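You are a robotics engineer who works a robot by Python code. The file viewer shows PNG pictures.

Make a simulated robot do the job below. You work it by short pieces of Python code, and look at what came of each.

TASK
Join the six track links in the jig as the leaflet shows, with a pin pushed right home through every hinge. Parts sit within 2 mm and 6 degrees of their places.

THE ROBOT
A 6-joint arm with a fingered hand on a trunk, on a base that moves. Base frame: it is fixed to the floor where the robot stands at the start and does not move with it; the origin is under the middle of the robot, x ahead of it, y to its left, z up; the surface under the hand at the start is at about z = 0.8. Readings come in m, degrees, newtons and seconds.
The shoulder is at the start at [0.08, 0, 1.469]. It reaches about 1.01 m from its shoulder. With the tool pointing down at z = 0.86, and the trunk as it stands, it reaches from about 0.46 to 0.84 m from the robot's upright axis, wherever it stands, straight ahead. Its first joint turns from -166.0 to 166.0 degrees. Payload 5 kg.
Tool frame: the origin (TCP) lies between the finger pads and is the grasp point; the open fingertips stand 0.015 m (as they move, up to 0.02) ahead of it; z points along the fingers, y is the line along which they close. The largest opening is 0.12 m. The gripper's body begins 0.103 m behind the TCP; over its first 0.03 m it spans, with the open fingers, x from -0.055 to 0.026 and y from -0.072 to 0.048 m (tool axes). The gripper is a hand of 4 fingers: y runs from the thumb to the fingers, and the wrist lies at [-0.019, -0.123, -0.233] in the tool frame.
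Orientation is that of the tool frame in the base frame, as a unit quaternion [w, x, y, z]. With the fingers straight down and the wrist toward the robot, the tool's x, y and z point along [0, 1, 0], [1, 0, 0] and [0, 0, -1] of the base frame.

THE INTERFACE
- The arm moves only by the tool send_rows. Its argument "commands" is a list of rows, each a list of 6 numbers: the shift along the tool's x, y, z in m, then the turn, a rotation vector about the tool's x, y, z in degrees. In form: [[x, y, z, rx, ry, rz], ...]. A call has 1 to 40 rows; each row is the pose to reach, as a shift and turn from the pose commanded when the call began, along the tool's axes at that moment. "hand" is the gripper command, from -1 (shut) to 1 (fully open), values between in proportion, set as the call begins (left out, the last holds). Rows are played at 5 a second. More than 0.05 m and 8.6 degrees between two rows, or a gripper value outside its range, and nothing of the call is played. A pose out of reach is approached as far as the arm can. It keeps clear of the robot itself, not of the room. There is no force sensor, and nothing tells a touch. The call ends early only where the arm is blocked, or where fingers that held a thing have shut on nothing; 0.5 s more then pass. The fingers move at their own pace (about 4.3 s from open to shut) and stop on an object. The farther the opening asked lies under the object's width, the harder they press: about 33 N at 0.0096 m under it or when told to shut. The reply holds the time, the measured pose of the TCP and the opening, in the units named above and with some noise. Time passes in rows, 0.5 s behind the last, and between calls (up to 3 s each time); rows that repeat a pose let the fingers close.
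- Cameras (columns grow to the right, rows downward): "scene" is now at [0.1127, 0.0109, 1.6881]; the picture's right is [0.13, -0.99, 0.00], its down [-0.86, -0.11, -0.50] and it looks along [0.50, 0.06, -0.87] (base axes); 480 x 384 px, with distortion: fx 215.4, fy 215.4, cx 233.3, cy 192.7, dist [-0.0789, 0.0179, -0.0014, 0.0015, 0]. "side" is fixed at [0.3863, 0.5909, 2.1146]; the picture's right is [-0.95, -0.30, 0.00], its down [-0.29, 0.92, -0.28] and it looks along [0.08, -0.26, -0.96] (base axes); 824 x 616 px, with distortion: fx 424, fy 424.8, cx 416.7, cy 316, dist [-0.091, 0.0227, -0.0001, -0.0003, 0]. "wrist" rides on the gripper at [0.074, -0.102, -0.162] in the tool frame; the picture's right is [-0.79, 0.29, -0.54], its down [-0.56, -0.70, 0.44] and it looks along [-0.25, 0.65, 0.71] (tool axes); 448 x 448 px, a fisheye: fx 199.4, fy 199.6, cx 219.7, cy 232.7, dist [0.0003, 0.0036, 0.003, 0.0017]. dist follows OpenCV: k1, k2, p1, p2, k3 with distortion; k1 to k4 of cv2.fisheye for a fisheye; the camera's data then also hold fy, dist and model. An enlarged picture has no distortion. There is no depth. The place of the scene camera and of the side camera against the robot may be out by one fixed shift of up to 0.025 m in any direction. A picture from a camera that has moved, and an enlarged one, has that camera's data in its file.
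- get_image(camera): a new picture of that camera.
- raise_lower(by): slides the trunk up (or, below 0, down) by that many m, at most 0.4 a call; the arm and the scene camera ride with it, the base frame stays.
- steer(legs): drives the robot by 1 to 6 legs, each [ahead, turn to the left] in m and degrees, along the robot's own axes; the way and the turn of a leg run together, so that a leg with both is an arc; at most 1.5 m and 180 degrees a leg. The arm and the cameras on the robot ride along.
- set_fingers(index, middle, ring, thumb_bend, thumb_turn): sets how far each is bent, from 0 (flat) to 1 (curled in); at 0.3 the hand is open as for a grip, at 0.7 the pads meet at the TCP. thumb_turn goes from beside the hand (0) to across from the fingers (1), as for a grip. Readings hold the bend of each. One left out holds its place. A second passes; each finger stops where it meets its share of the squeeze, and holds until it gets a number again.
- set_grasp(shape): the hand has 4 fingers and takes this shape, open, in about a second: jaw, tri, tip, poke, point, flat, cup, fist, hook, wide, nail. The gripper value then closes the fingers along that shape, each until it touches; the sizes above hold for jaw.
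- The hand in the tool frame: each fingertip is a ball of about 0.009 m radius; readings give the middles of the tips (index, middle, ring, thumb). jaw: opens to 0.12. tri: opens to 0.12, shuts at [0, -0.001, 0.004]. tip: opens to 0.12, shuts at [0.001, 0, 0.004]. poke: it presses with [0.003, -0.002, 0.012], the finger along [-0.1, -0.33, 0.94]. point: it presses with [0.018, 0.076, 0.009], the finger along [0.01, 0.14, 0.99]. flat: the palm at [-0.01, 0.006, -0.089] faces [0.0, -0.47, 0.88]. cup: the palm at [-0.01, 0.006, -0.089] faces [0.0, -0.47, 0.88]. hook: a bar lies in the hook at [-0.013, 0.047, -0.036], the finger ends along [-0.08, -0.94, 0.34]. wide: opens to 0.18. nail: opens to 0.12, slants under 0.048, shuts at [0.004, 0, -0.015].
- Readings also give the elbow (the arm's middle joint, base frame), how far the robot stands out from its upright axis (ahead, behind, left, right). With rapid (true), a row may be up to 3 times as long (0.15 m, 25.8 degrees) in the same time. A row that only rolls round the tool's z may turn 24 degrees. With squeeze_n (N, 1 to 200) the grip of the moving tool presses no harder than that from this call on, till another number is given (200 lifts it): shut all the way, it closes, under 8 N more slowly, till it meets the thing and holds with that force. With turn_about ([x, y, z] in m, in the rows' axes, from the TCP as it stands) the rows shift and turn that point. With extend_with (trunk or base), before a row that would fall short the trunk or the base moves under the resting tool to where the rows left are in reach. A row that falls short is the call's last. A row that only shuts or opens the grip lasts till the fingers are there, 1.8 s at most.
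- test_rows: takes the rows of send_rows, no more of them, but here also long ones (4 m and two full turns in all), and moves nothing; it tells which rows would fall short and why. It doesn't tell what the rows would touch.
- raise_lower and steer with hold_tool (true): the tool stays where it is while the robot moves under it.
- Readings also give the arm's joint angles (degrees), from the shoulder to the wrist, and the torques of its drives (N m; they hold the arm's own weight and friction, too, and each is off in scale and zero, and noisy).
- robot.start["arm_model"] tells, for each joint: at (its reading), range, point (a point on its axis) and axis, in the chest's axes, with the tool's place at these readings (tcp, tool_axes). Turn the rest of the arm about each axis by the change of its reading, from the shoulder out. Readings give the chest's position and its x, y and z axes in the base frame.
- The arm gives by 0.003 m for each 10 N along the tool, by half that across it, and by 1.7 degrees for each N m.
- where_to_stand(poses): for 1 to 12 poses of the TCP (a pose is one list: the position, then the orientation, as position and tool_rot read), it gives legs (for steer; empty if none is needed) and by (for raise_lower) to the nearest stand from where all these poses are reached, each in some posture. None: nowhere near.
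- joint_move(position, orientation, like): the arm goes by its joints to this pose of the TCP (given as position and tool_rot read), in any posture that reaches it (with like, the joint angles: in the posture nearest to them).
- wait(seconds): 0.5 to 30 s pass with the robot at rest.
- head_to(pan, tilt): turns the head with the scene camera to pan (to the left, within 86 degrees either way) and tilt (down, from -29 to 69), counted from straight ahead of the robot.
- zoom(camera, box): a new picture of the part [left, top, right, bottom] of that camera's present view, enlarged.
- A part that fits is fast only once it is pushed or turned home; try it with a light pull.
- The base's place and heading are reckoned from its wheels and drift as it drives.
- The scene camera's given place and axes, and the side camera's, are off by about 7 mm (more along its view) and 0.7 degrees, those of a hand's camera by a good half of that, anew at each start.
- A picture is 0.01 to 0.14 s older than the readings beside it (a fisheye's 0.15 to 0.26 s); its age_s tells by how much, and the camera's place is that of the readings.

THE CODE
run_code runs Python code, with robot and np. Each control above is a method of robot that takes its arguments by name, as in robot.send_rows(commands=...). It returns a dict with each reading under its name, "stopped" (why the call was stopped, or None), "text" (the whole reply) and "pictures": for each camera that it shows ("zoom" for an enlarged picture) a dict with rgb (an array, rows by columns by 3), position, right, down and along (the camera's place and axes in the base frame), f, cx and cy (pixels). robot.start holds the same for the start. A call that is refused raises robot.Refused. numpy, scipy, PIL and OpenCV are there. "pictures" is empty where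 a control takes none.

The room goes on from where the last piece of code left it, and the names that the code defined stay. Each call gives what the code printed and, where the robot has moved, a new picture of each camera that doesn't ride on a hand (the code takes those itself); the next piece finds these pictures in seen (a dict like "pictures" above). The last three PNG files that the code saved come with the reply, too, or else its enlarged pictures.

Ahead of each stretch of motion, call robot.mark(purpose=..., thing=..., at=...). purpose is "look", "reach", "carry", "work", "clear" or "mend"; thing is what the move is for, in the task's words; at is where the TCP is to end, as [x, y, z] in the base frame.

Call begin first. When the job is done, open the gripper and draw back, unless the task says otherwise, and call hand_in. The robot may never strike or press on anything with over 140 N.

Request:
begin()

```text
The code runs in /workdir/runs/start0.
time_s: 0.0
position: [0.6774, 0.2256, 1.0987]
tool_rot: [0.0, 0.707, 0.707, -0.001]
finger_gap: 0.1195
shape: jaw
bend: [0.3, 0.3, 0.3, 0.3, 0.97]
fingertips: [[0.0079, 0.0679, 0.0048], [-0.0145, 0.069, 0.0047], [-0.0356, 0.0687, -0.0002], [0.0006, -0.069, 0.0022]]
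joint angles: [-23.4, 30.1, 0.0, 101.4, -13.9, -96.6, 17.4]
joint torques: [-0.52, 22.36, -0.07, 8.43, -0.36, 1.48, 0.03]
elbow: [0.2968, 0.0948, 1.1384]
trunk travel left (down, up): [-0.748, 0.092]
robot x, y, heading: [-0.0017, 0.0002, -0.0]
stands out: [0.77, 0.296, 0.338, 0.338]
chest position: [-0.0002, 0.0001, 1.4697]
chest axes: [[1.0, 0.0, -0.0001], [0.0, 1.0, -0.0001], [0.0001, 0.0001, 1.0]]
head pan, tilt: [7.4, 60.0]
at 0 s; pictures: scene, side
```

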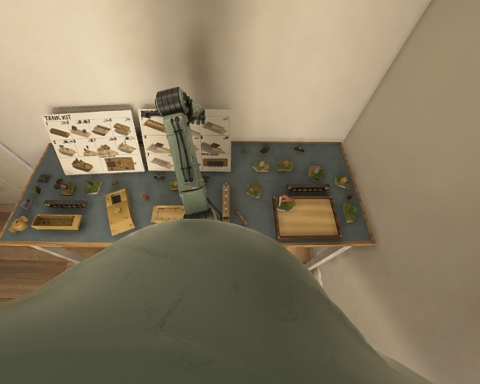

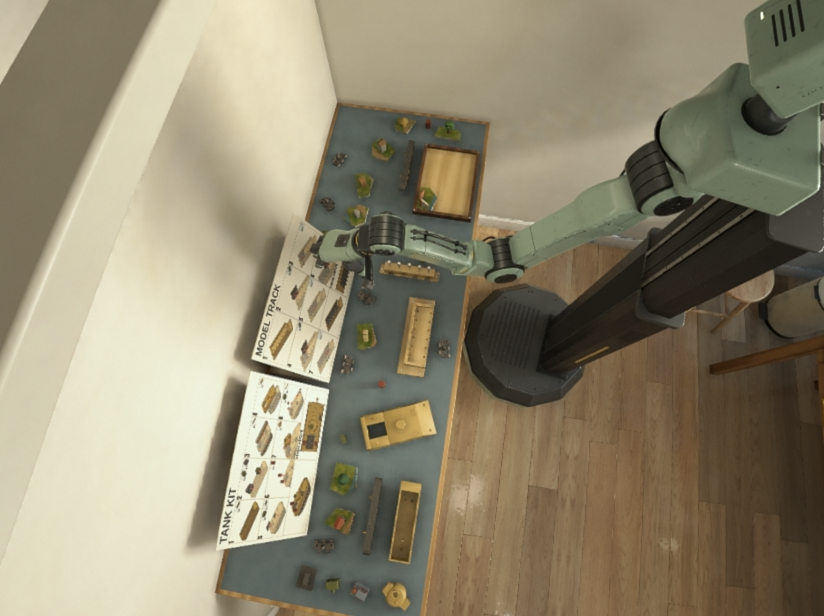

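```python
from PIL import Image
import json
print(robot.start.keys())
print(robot.start['arm_model'])
def save(p,name): Image.fromarray(p['rgb']).save(name)
def Z(cam,box,name):
    r=robot.zoom(camera=cam,box=box); p=r['pictures']['zoom']; save(p,name); return p
z1=Z('side',[240,205,370,390],'z1.png')
z2=Z('side',[350,240,470,390],'z2.png')
z3=Z('scene',[130,100,250,230],'z3.png')
print({k:v for k,v in z1.items() if k!='rgb'}, z1['rgb'].shape)
```

```text
dict_keys(['stopped', 'text', 'time_s', 'position', 'tool_rot', 'finger_gap', 'shape', 'bend', 'fingertips', 'joint angles', 'joint torques', 'elbow', 'trunk travel left (down, up)', 'robot x, y, heading', 'stands out', 'chest position', 'chest axes', 'head pan, tilt', 'pictures', 'arm_model'])
{'at': [-23.43, 30.11, 0.0, 101.4, -13.93, -96.65, 17.44], 'range': [[-164.0, 164.0], [-66.0, 124.0], [0.0, 0.0], [2.0, 147.0], [-164.0, 164.0], [-115.0, 115.0], [-172.0, 172.0]], 'point': [[0.0799, -0.0001, 0.1051], [0.0799, -0.0001, 0.0001], [0.1361, 0.0243, -0.1056], [0.298, 0.0944, -0.3327], [0.3963, 0.137, -0.2896], [0.5551, 0.2058, -0.1364], [0.5972, 0.2058, -0.1923]], 'axis': [[0.0001, 0.0001, -1.0], [0.3976, -0.9176, 0.0], [0.0, 0.0, 0.0], [0.3976, -0.9176, 0.0], [0.687, 0.2977, 0.6628], [0.2396, -0.954, 0.1802], [0.6018, 0.0003, -0.7986]], 'slides': [False, False, False, False, False, False, False], 'tcp': [0.678, 0.2253, -0.3694], 'tool_axes': [[-0.0002, 1.0, 0.0003], [1.0, 0.0002, 0.0], [0.0, 0.0003, -1.0]]}
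{'position': array([0.3863, 0.5909, 2.1146]), 'right': array([-0.9538, -0.3004,  0.    ]), 'down': array([-0.2887,  0.9167, -0.2762]), 'along': array([ 0.083 , -0.2634, -0.9611]), 'f': 1379.4, 'cx': 781.6, 'cy': 368.2, 'age_s': 0.074} (613, 824, 3)
at 0 s; pictures: z1.png, z2.png, z3.png
```

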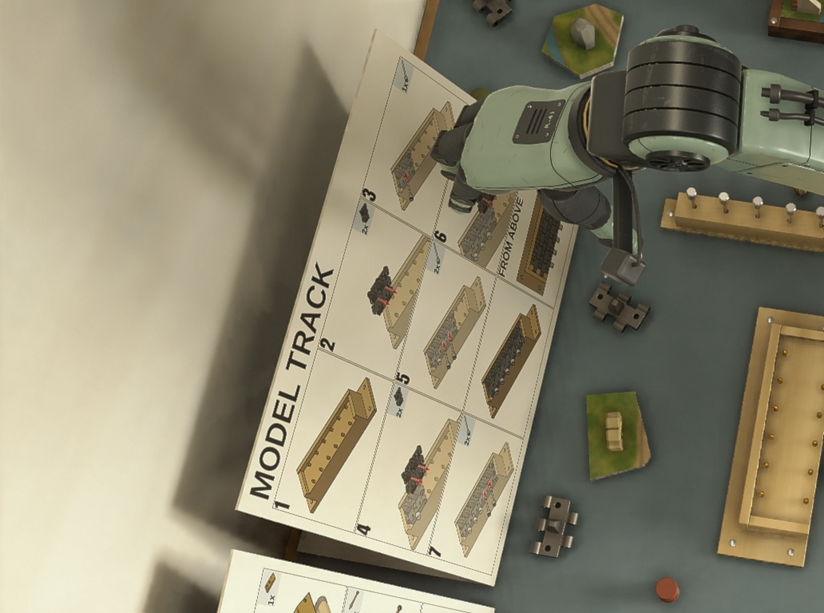

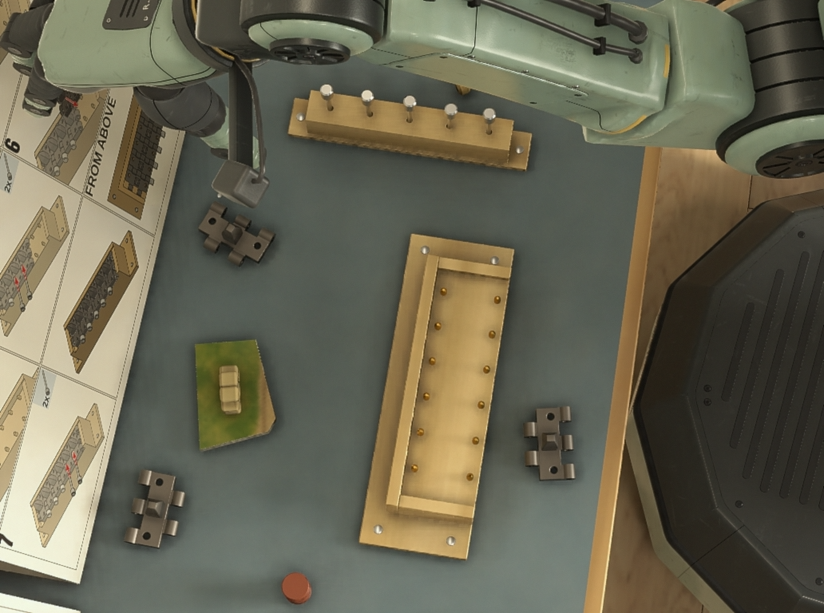

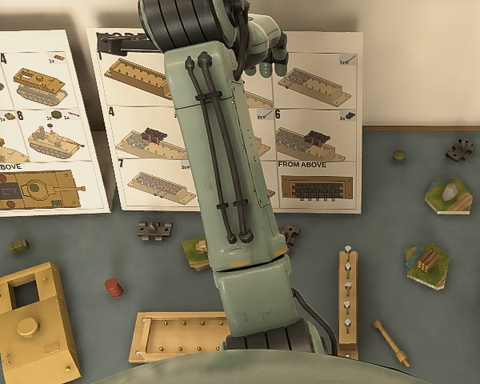

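```python
def ZR(cam,box,name,rot=0):
    r=robot.zoom(camera=cam,box=box); p=r['pictures']['zoom']
    im=Image.fromarray(p['rgb']).rotate(rot,expand=True,resample=Image.BICUBIC); im.save(name); return p
a=ZR('side',[250,300,340,385],'z1.png',-77)
b=ZR('side',[268,255,358,335],'z2.png',-77)
w=robot.get_image(camera='wrist')['pictures']['wrist']; Image.fromarray(w['rgb']).resize((896,896),Image.LANCZOS).save('z3.png')
print({k:v for k,v in w.items() if k!='rgb'})
```

```text
{'position': array([0.5787, 0.2986, 1.2597]), 'right': array([ 0.2887, -0.7894,  0.5418]), 'down': array([-0.7   , -0.56  , -0.4431]), 'along': array([ 0.6533, -0.2513, -0.7142]), 'f': 199.4, 'cx': 219.7, 'cy': 232.7, 'fy': 199.6, 'dist': array([0.0003, 0.0036, 0.003 , 0.0017]), 'model': 'fisheye', 'age_s': 0.208}
at 0 s; pictures: z1.png, z2.png, z3.png
```

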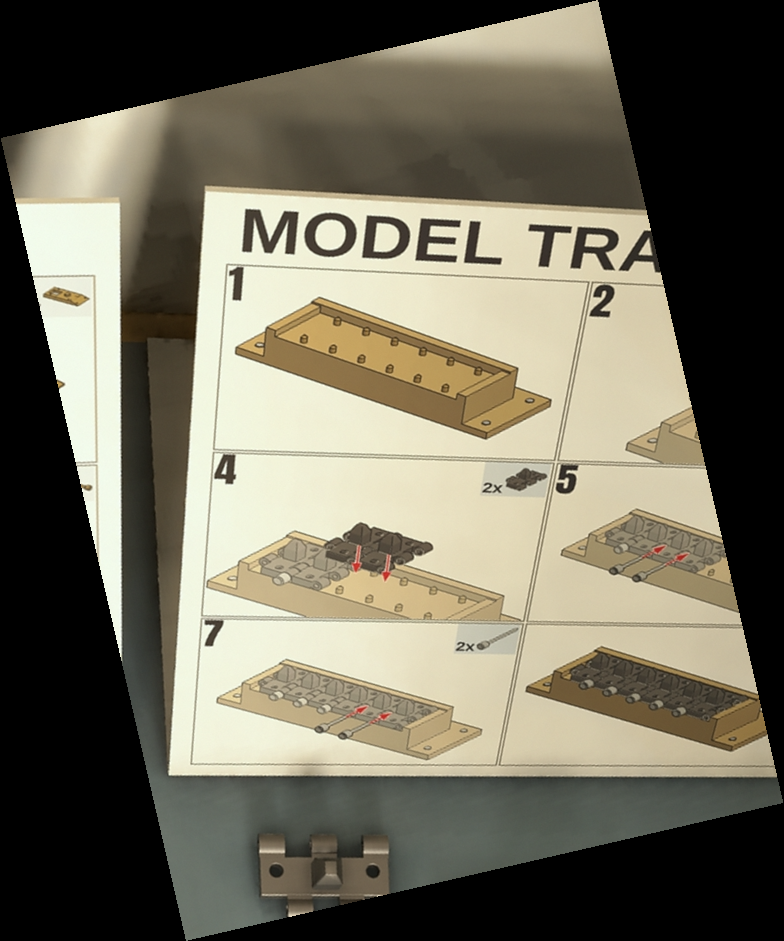

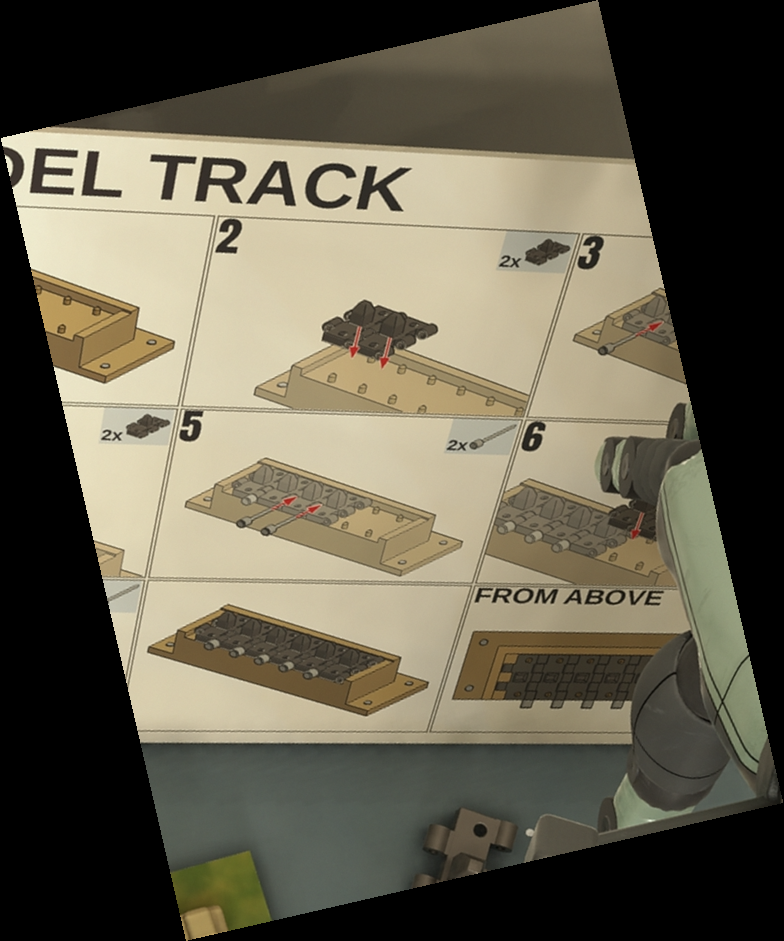

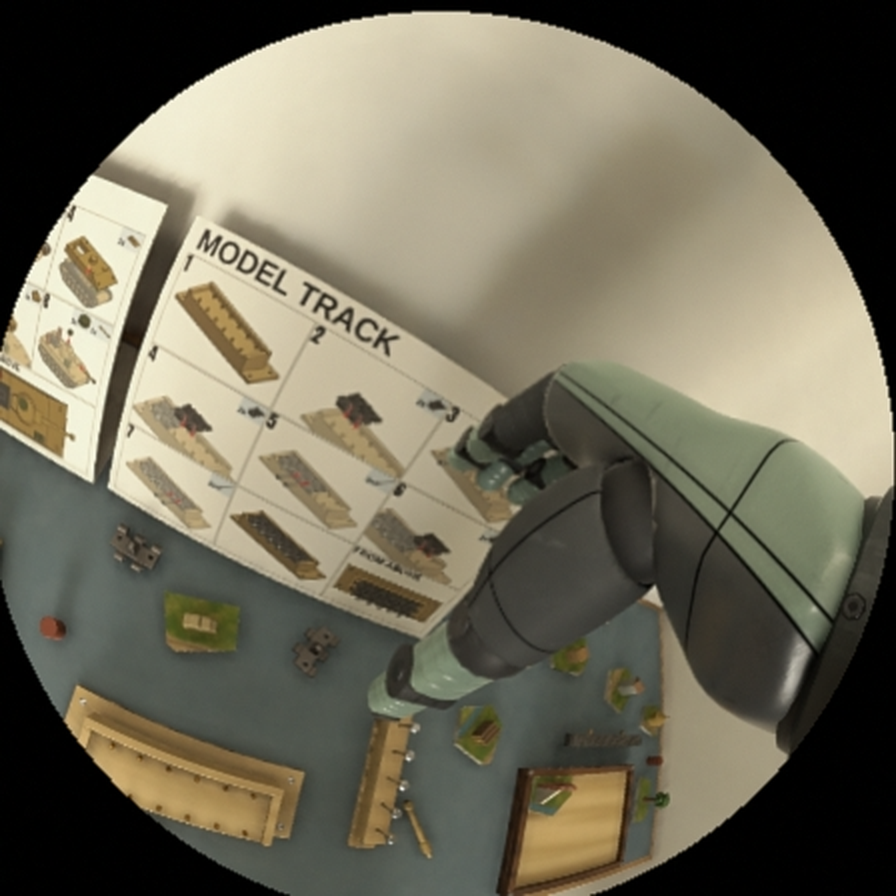

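```python
a=ZR('wrist',[160,268,228,322],'z1.png',0)
b=ZR('side',[325,255,360,300],'z2.png',-77)
c=ZR('scene',[198,148,234,176],'z3.png',0)
for p in (a,b,c): print(p['f'],p['rgb'].shape)
```

```text
1189.7 (448, 448, 3)
5748.0 (613, 824, 3)
2856.2 (384, 480, 3)
at 0 s; pictures: z1.png, z2.png, z3.png
```

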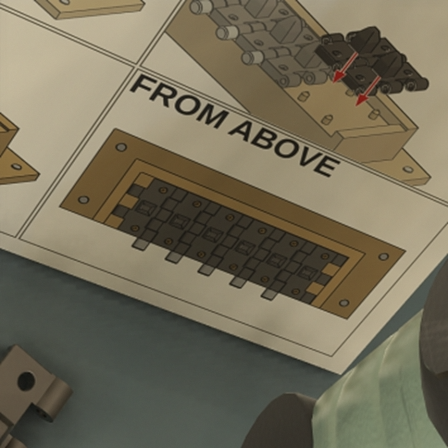

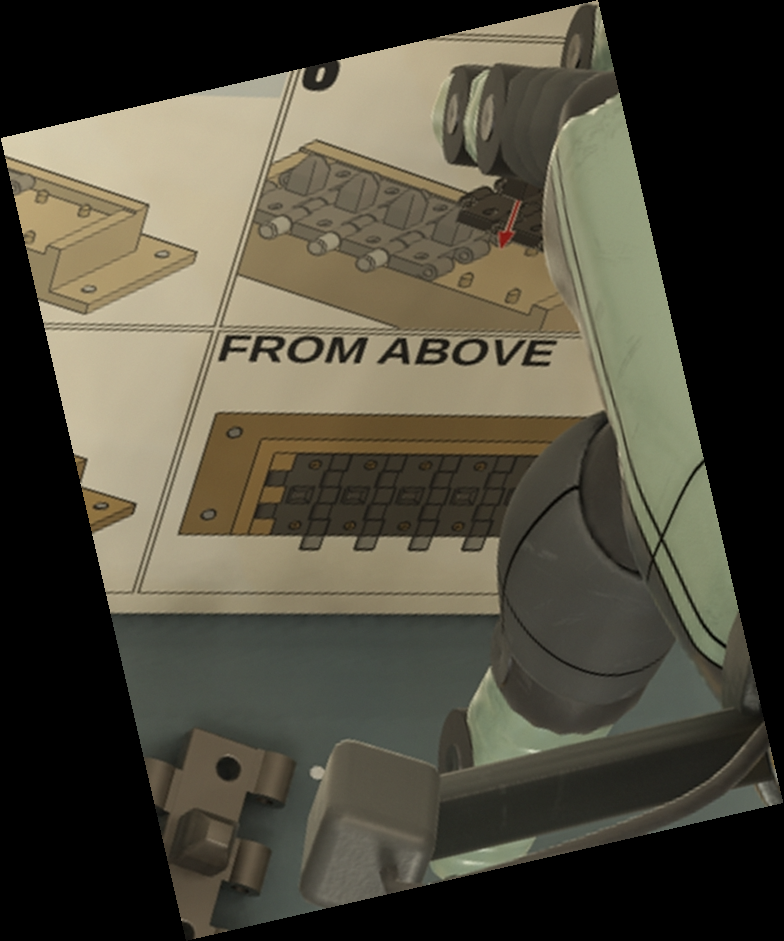

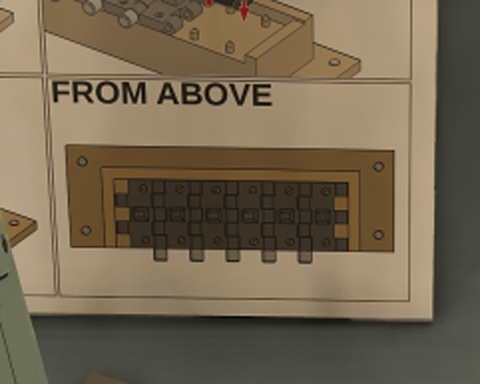

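```python
a=ZR('side',[385,290,465,385],'z1.png',0)
b=ZR('side',[375,250,445,295],'z2.png',0)
c=ZR('side',[428,333,460,363],'z3.png',0)
for p in (a,b,c): print(p['f'],p['rgb'].shape)
```

```text
2731.1 (613, 824, 3)
4972.5 (613, 824, 3)
5951.6 (613, 824, 3)
at 0 s; pictures: z1.png, z2.png, z3.png
```

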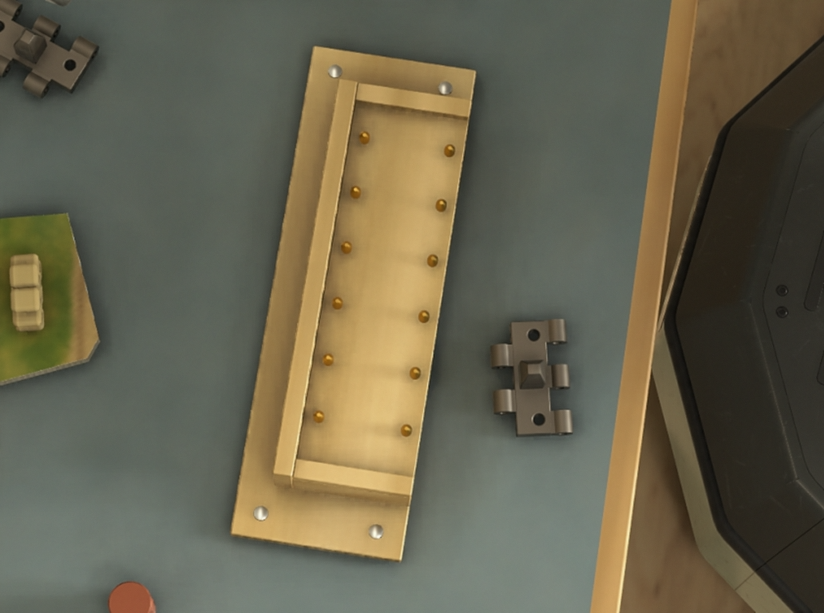

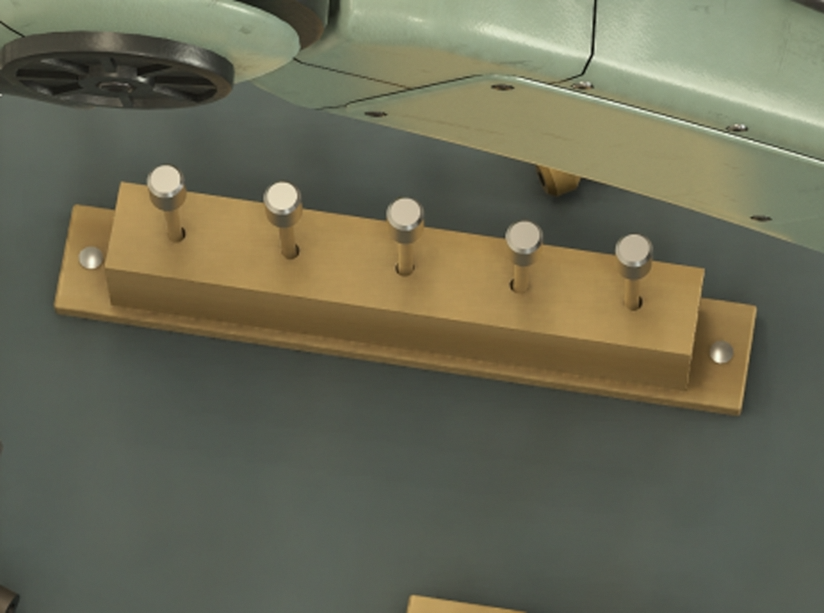

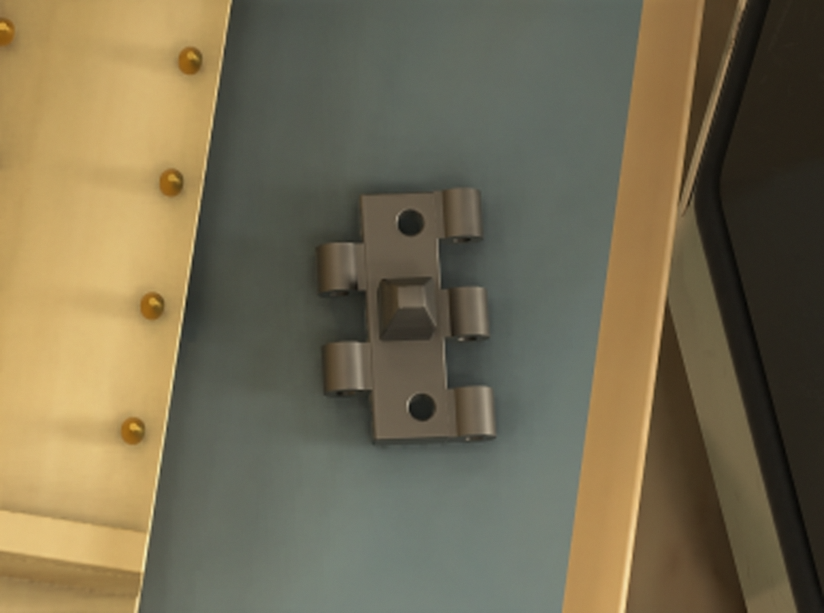

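```python
a=ZR('side',[300,100,480,240],'z1.png',0)
b=ZR('side',[280,480,440,610],'z2.png',0)
c=ZR('scene',[200,135,310,235],'z3.png',0)
import cv2
def ray(p,u,v):
    if 'dist' in p and p.get('dist') is not None:
        K=np.array([[p['f'],0,p['cx']],[0,p.get('fy',p['f']),p['cy']],[0,0,1.]])
        pt=np.array([[[u,v]]],float)
        if p.get('model')=='fisheye': x,y=cv2.fisheye.undistortPoints(pt,K,np.array(p['dist'],float))[0,0]
        else: x,y=cv2.undistortPoints(pt,K,np.array(p['dist'],float))[0,0]
    else: x,y=(u-p['cx'])/p['f'],(v-p['cy'])/p['f']
    d=np.array(p['along'])+x*np.array(p['right'])+y*np.array(p['down'])
    return np.array(p['position'],float),d/np.linalg.norm(d)
def onz(p,u,v,z):
    o,d=ray(p,u,v); return o+d*(z-o[2])/d[2]
S=robot.start['pictures']['side']; C=robot.start['pictures']['scene']
np.set_printoptions(precision=4,suppress=True)
for n,uv in dict(l1=(367,296),l2=(348,364),l3=(444,348),l4=(339,160),l5=(328,203),l6=(324,545),j1=(409,297),j2=(435,300),j3=(423,377),j4=(397,373),r1=(380,271),r2=(439,280),te=(466,290),te2=(430,560)).items():
    print(n,onz(S,*uv,0.8))
for n,uv in dict(l1=(205,180),l2=(159,178),l4=(299,150),l5=(264,150),l6=(44,178)).items():
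    print(n,onz(C,*uv,0.8))
```

```text
l1 [0.6755 0.2146 0.8   ]
l2 [0.6583 0.4444 0.8   ]
l3 [0.386  0.3049 0.8   ]
l4 [ 0.9501 -0.2505  0.8   ]
l5 [ 0.9231 -0.0706  0.8   ]
l6 [0.5484 0.9608 0.8   ]
j1 [0.5432 0.1767 0.8   ]
j2 [0.4592 0.161  0.8   ]
j3 [0.4221 0.4123 0.8   ]
j4 [0.503  0.4247 0.8   ]
r1 [0.6633 0.1188 0.8   ]
r2 [0.4666 0.0904 0.8   ]
te [0.3718 0.0972 0.8   ]
te2 [0.2475 0.9057 0.8   ]
l1 [0.6753 0.2253 0.8   ]
l2 [0.6575 0.4577 0.8   ]
l4 [ 0.9331 -0.2417  0.8   ]
l5 [ 0.907  -0.0525  0.8   ]
l6 [0.5792 1.0797 0.8   ]
at 0 s; pictures: z1.png, z2.png, z3.png
```

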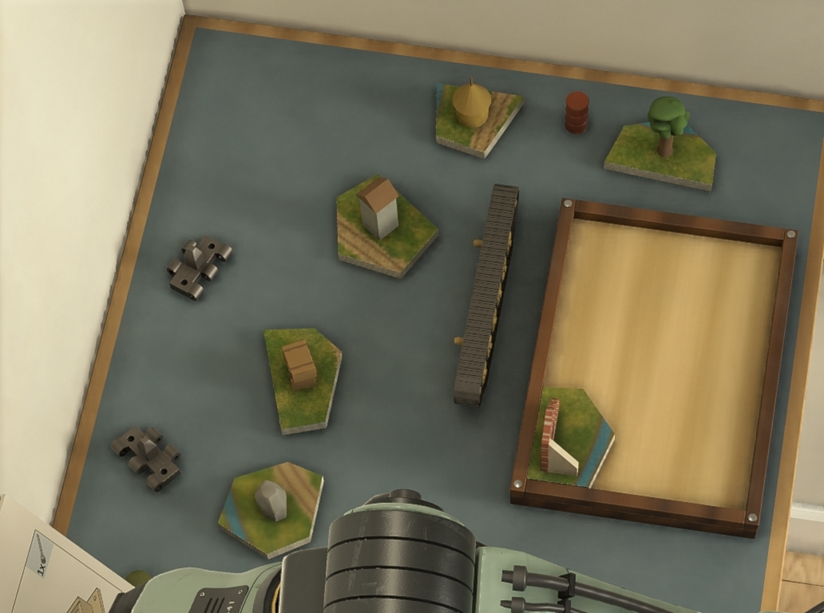

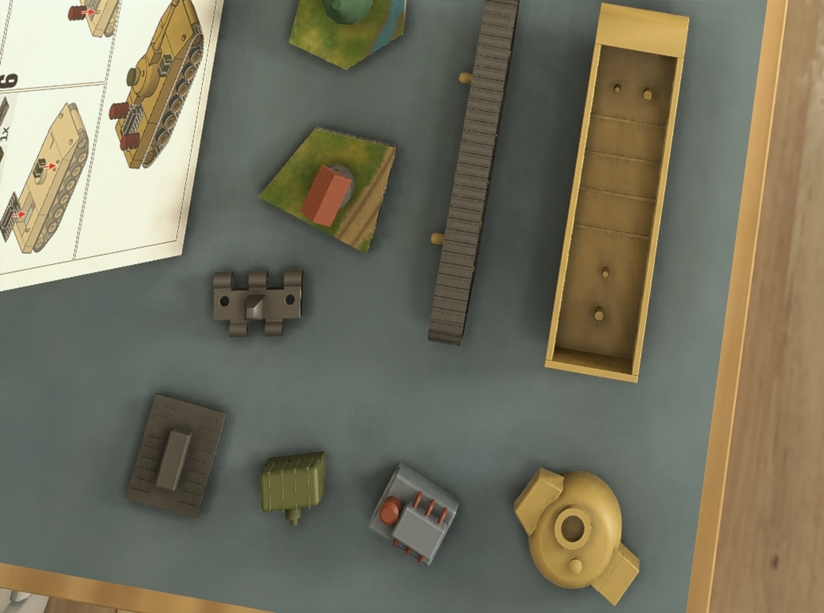

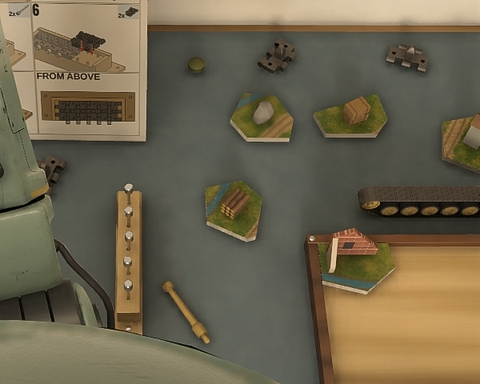

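```python
import time
def proj(p,P):
    P=np.atleast_2d(np.array(P,float))-np.array(p['position'])
    X=np.stack([P@np.array(p['right']),P@np.array(p['down']),P@np.array(p['along'])],1)
    if p.get('dist') is not None:
        k=p['dist']
        if p.get('model')=='fisheye':
            r=np.hypot(X[:,0],X[:,1]); th=np.arctan2(r,X[:,2]); td=th*(1+k[0]*th**2+k[1]*th**4+k[2]*th**6+k[3]*th**8)
            x=X[:,0]/r*td; y=X[:,1]/r*td
        else:
            a=X[:,0]/X[:,2]; b=X[:,1]/X[:,2]; r2=a*a+b*b; s=1+k[0]*r2+k[1]*r2*r2+k[4]*r2**3
            x=a*s+2*k[2]*a*b+k[3]*(r2+2*a*a); y=b*s+k[2]*(r2+2*b*b)+2*k[3]*a*b
        return np.stack([p['f']*x+p['cx'],p.get('fy',p['f'])*y+p['cy']],1)
    return np.stack([p['f']*X[:,0]/X[:,2]+p['cx'],p['f']*X[:,1]/X[:,2]+p['cy']],1)
def ZP(cam,P,mag=6,n=1,full=None):
    full=full or robot.get_image(camera=cam)['pictures'][cam]
    u,v=proj(full,P)[0]; H,W=full['rgb'].shape[:2]; hw,hh=W/mag/2,H/mag/2
    u=min(max(u,hw),W-hw); v=min(max(v,hh),H-hh)
    box=[int(round(u-hw)),int(round(v-hh)),int(round(u+hw)),int(round(v+hh))]
    ps=[robot.zoom(camera=cam,box=box) for i in range(n)]
    p=dict(ps[0]['pictures']['zoom']); p['rgb']=np.mean([q['pictures']['zoom']['rgb'] for q in ps],0).round().astype(np.uint8)
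    for k in ('position','right','down','along'): p[k]=np.mean([q['pictures']['zoom'][k] for q in ps],0)
    p['cam']=cam; p['raw']=ps[0]
    return p
def up(a,s=2,g=1.0):
    a=(255*(a/255.)**g).astype(np.uint8)
    return cv2.resize(a,None,fx=s,fy=s,interpolation=cv2.INTER_CUBIC)
t=time.time()
w1=ZP('wrist',[0.675,0.22,0.81],n=3); print(time.time()-t)
w2=ZP('wrist',[0.658,0.45,0.81],n=3)
w3=ZP('wrist',[0.56,0.105,0.85],mag=5,n=3)
print(w1['raw']['text'])
for i,p in enumerate((w1,w2,w3)): Image.fromarray(up(p['rgb'],2,0.7)).save(f'z{i+1}.png')
```

```text
2.7712864875793457
4.24 times; it has an f, cx and cy of its own
at 0 s; pictures: z1.png, z2.png, z3.png
```

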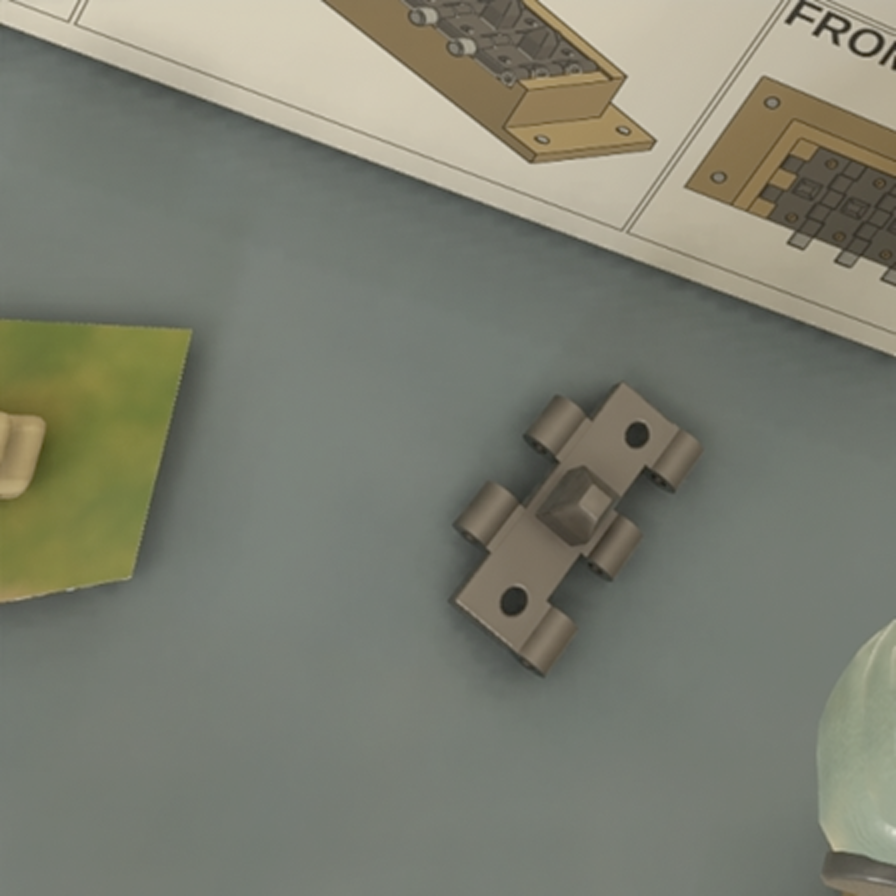

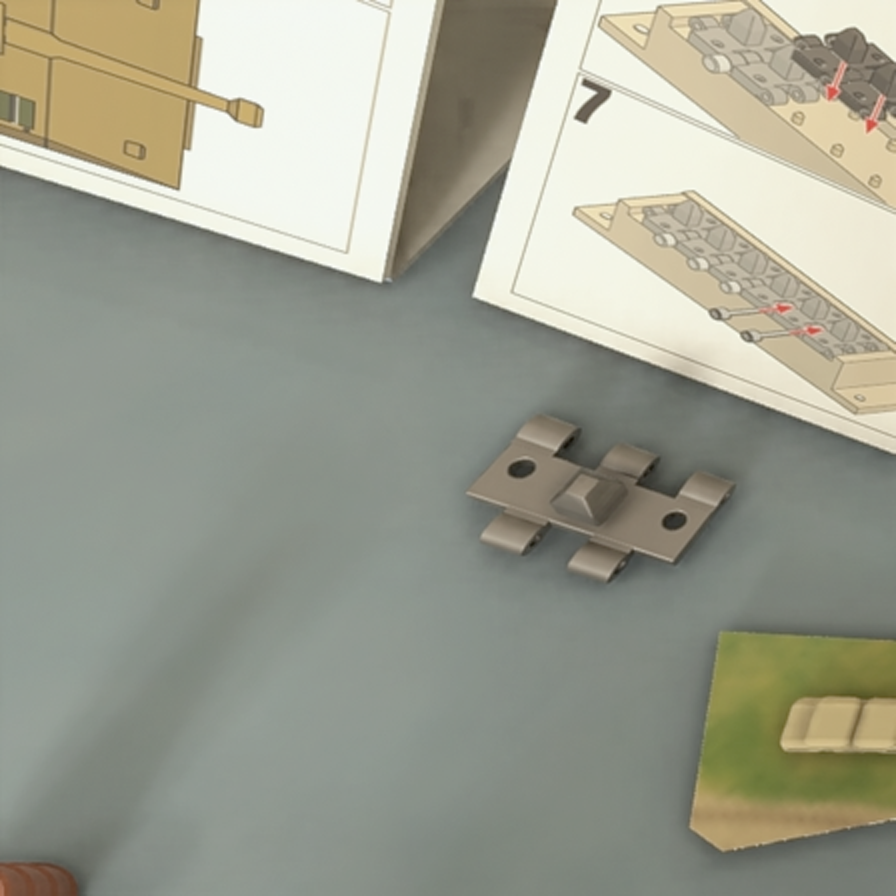

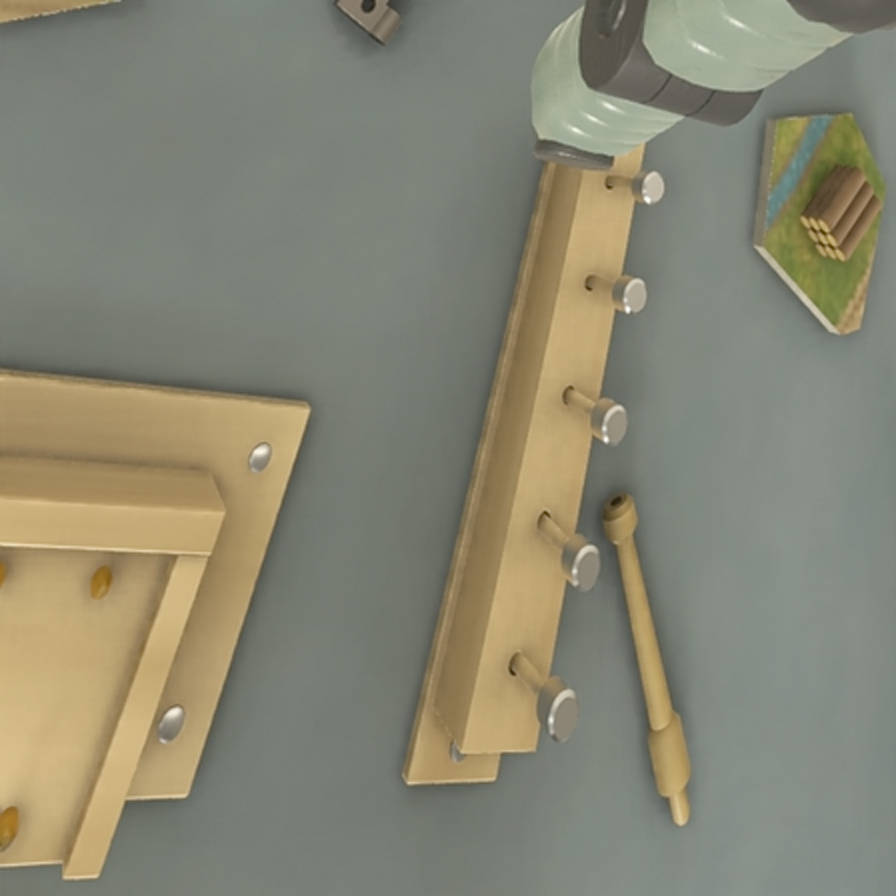

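```python
def virt(p,P,span,size=900,upv=(0,0,1)):
    # virtual pinhole view centred on P, span metres wide at P
    o=np.array(p['position']); a=np.array(P,float)-o; D=np.linalg.norm(a); a/=D
    r=np.cross(a,upv); r/=np.linalg.norm(r); d=np.cross(a,r)
    if np.isscalar(size): size=(size,size)
    f=size[0]/span*D; cx,cy=(size[0]-1)/2,(size[1]-1)/2
    q=dict(position=o,right=r,down=d,along=a,f=f,cx=cx,cy=cy,src=p,cam=p.get('cam'))
    U,V=np.meshgrid(np.arange(size[0]),np.arange(size[1]))
    X=o+a+((U.ravel()-cx)/f)[:,None]*r+((V.ravel()-cy)/f)[:,None]*d
    uv=proj(p,X).astype(np.float32)
    q['rgb']=cv2.remap(p['rgb'],uv[:,0].reshape(U.shape),uv[:,1].reshape(U.shape),cv2.INTER_CUBIC)
    return q
def gam(a,g=0.7): return (255*(a/255.)**g).astype(np.uint8)
def tile(ims,name,cols=2):
    ims=[i['rgb'] if isinstance(i,dict) else i for i in ims]
    h=max(i.shape[0] for i in ims); w=max(i.shape[1] for i in ims); rows=(len(ims)+cols-1)//cols
    M=np.zeros((rows*h,cols*w,3),np.uint8)
    for k,i in enumerate(ims): M[k//cols*h:k//cols*h+i.shape[0],k%cols*w:k%cols*w+i.shape[1]]=i
    Image.fromarray(M).save(name)
Ls=dict(l1=(367,296),l2=(348,364),l3=(444,348),l4=(339,160),l5=(328,203),l6=(324,545))
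SZ={}
for n,uv in Ls.items(): SZ[n]=ZP('side',onz(S,*uv,0.8),mag=8,n=3,full=S)
tile([gam(virt(SZ[n],onz(S,*Ls[n],0.8),0.08,450)['rgb']) for n in Ls],'z1.png',3)
Lc=dict(l2=(159,178),l4=(299,150),l5=(264,150),l6=(44,178)); CZ={}
for n,uv in Lc.items(): CZ[n]=ZP('scene',onz(C,*uv,0.8),mag=10,n=3,full=C)
tile([gam(virt(CZ[n],onz(C,*Lc[n],0.8),0.09,450)['rgb'],0.6) for n in Lc],'z2.png',2)
print([SZ[n]['raw']['text'] for n in SZ],[CZ[n]['raw']['text'] for n in CZ])
r=robot.zoom(camera='wrist',box=[160,190,200,222]);p=r['pictures']['zoom'];print(r['text']);Image.fromarray(up(p['rgb'],2,0.6)).save('z3.png')
```

```text
['7.93 times; it has an f, cx and cy of its own', '7.88 times; it has an f, cx and cy of its own', '7.94 times; it has an f, cx and cy of its own', '7.55 times; it has an f, cx and cy of its own', '7.68 times; it has an f, cx and cy of its own', '7.17 times; it has an f, cx and cy of its own'] ['9.65 times; it has an f, cx and cy of its own', '9.72 times; it has an f, cx and cy of its own', '9.90 times; it has an f, cx and cy of its own', '8.52 times; it has an f, cx and cy of its own']
8.38 times; it has an f, cx and cy of its own
at 0 s; pictures: z1.png, z2.png, z3.png
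```

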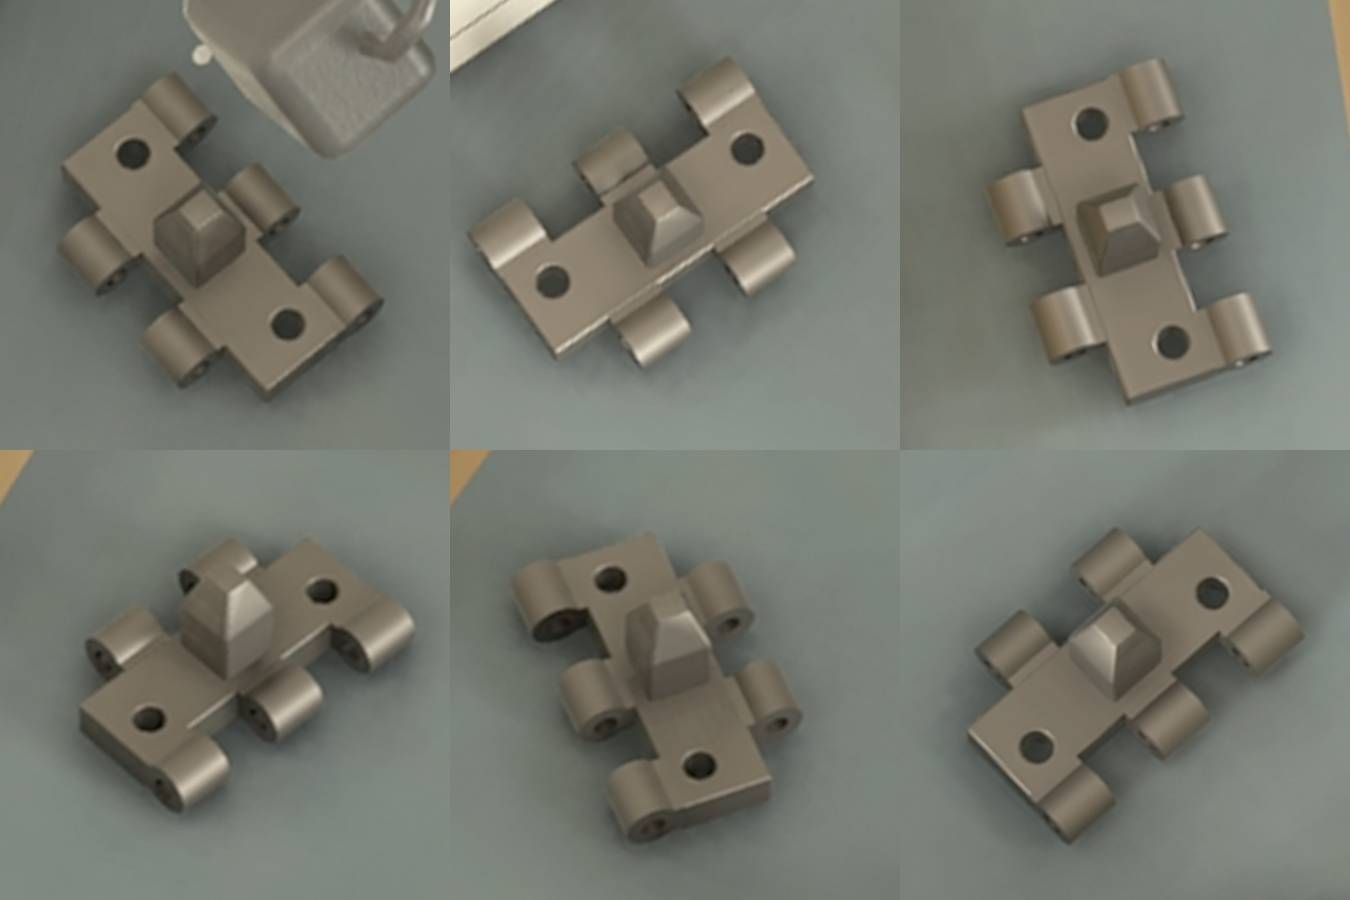

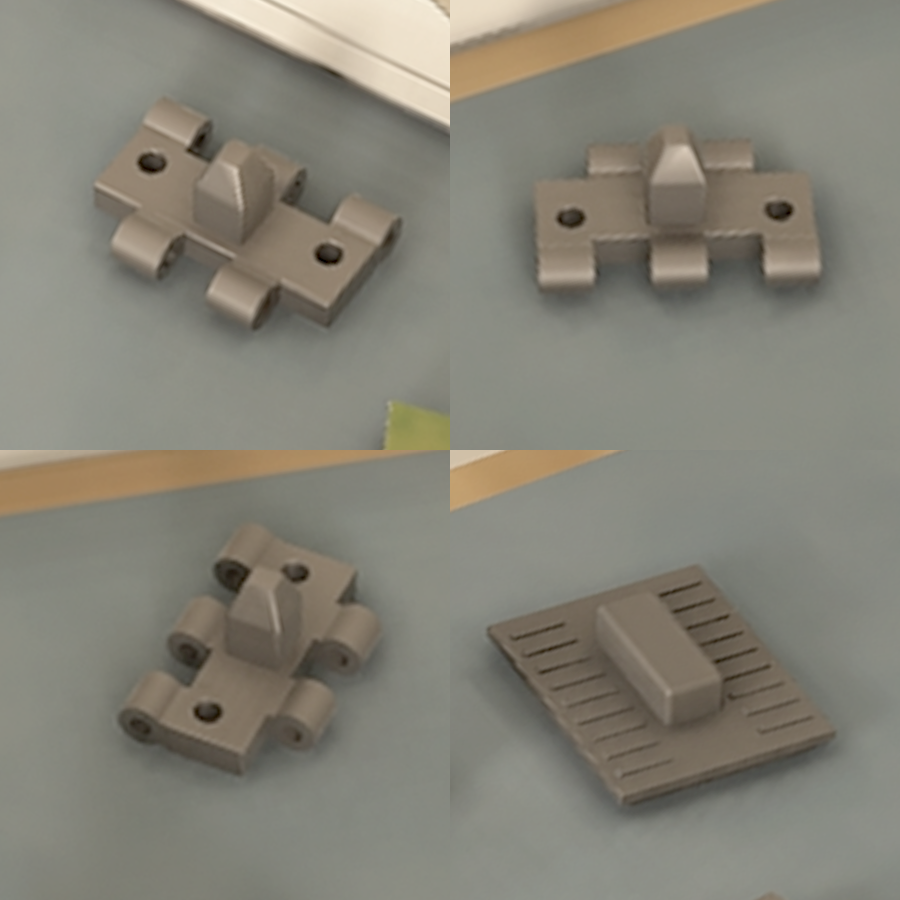

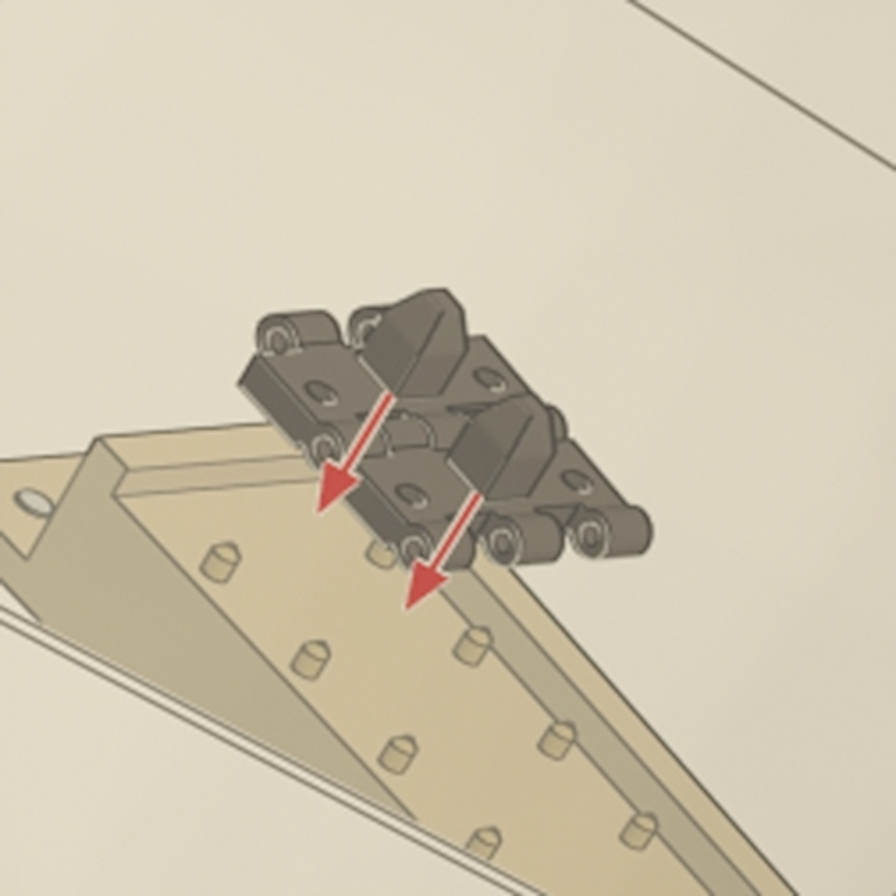

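```python
W0=robot.get_image(camera='wrist')['pictures']['wrist']
SZ['jig']=ZP('side',[0.48,0.293,0.82],mag=6.3,n=3,full=S)
SZ['rack']=ZP('side',[0.565,0.10,0.83],mag=7,n=3,full=S)
WZ={}
WZ['jigL']=ZP('wrist',[0.475,0.37,0.82],mag=6,n=3,full=W0)
WZ['jigR']=ZP('wrist',[0.495,0.23,0.82],mag=6,n=3,full=W0)
WZ['l1']=ZP('wrist',[0.675,0.22,0.81],mag=9,n=3,full=W0)
WZ['l2']=ZP('wrist',[0.655,0.435,0.81],mag=12,n=3,full=W0)
WZ['rack']=w3
CZ['jig']=ZP('scene',[0.48,0.35,0.82],mag=7,n=3,full=C)
CZ['rack']=ZP('scene',[0.565,0.11,0.83],mag=6.2,n=3,full=C)
CZ['l6']=ZP('scene',[0.55,0.98,0.81],mag=8,n=3,full=C)
for d in (SZ,WZ,CZ):
    for k,p in d.items(): print(p['cam'],k,p['raw']['text'][:60],p['f'],p['cx'],p['cy'],p['along'])
tile([up(WZ['jigL']['rgb'],1.6),up(WZ['jigR']['rgb'],1.6)],'z1.png')
tile([up(CZ['jig']['rgb'],1.6,.8),up(CZ['rack']['rgb'],1.6,.8)],'z2.png')
Image.fromarray(up(SZ['jig']['rgb'],1.5)).save('z3.png')
```

```text
side l1 7.93 times; it has an f, cx and cy of its own 3360.9 812.6 461.6 [ 0.083  -0.2634 -0.9611]
side l2 7.88 times; it has an f, cx and cy of its own 3341.3 962.7 -79.0 [ 0.083  -0.2634 -0.9611]
side l3 7.94 times; it has an f, cx and cy of its own 3364.8 197.8 47.6 [ 0.083  -0.2634 -0.9611]
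side l4 7.55 times; it has an f, cx and cy of its own 3199.1 1015.5 1500.3 [ 0.083  -0.2634 -0.9611]
side l5 7.68 times; it has an f, cx and cy of its own 3257.4 1109.0 1182.2 [ 0.083  -0.2634 -0.9611]
side l6 7.17 times; it has an f, cx and cy of its own 3039.1 1106.3 -1392.8 [ 0.083  -0.2634 -0.9611]
side jig 6.24 times; it has an f, cx and cy of its own 2647.6 413.0 193.7 [ 0.083  -0.2634 -0.9611]
side rack 6.94 times; it has an f, cx and cy of its own 2942.1 462.1 620.1 [ 0.083  -0.2634 -0.9611]
wrist jigL 1.40 times; it has an f, cx and cy of its own 279.5 599.3 -151.6 [ 0.6533 -0.2513 -0.7142]
wrist jigR 1.29 times; it has an f, cx and cy of its own 257.5 552.0 -104.4 [ 0.6533 -0.2513 -0.7142]
wrist l1 6.65 times; it has an f, cx and cy of its own 1326.9 749.8 -376.2 [ 0.6533 -0.2513 -0.7142]
wrist l2 5.56 times; it has an f, cx and cy of its own 1108.9 1336.8 -18.6 [ 0.6533 -0.2513 -0.7142]
wrist rack 2.28 times; it has an f, cx and cy of its own 453.7 357.8 -255.6 [ 0.6533 -0.2513 -0.7142]
scene l2 9.65 times; it has an f, cx and cy of its own 2078.6 967.7 336.1 [ 0.4961  0.0647 -0.8658]
scene l4 9.72 times; it has an f, cx and cy of its own 2093.8 -406.4 612.2 [ 0.4961  0.0647 -0.8658]
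scene l5 9.90 times; it has an f, cx and cy of its own 2132.9 -66.3 617.8 [ 0.4961  0.0647 -0.8658]
scene l6 6.91 times; it has an f, cx and cy of its own 1487.4 1537.7 253.9 [ 0.4961  0.0647 -0.8658]
scene jig 6.83 times; it has an f, cx and cy of its own 1470.7 686.8 67.1 [ 0.4961  0.0647 -0.8658]
scene rack 6.16 times; it has an f, cx and cy of its own 1326.0 294.9 152.7 [ 0.4961  0.0647 -0.8658]
at 0 s; pictures: z1.png, z2.png, z3.png
```

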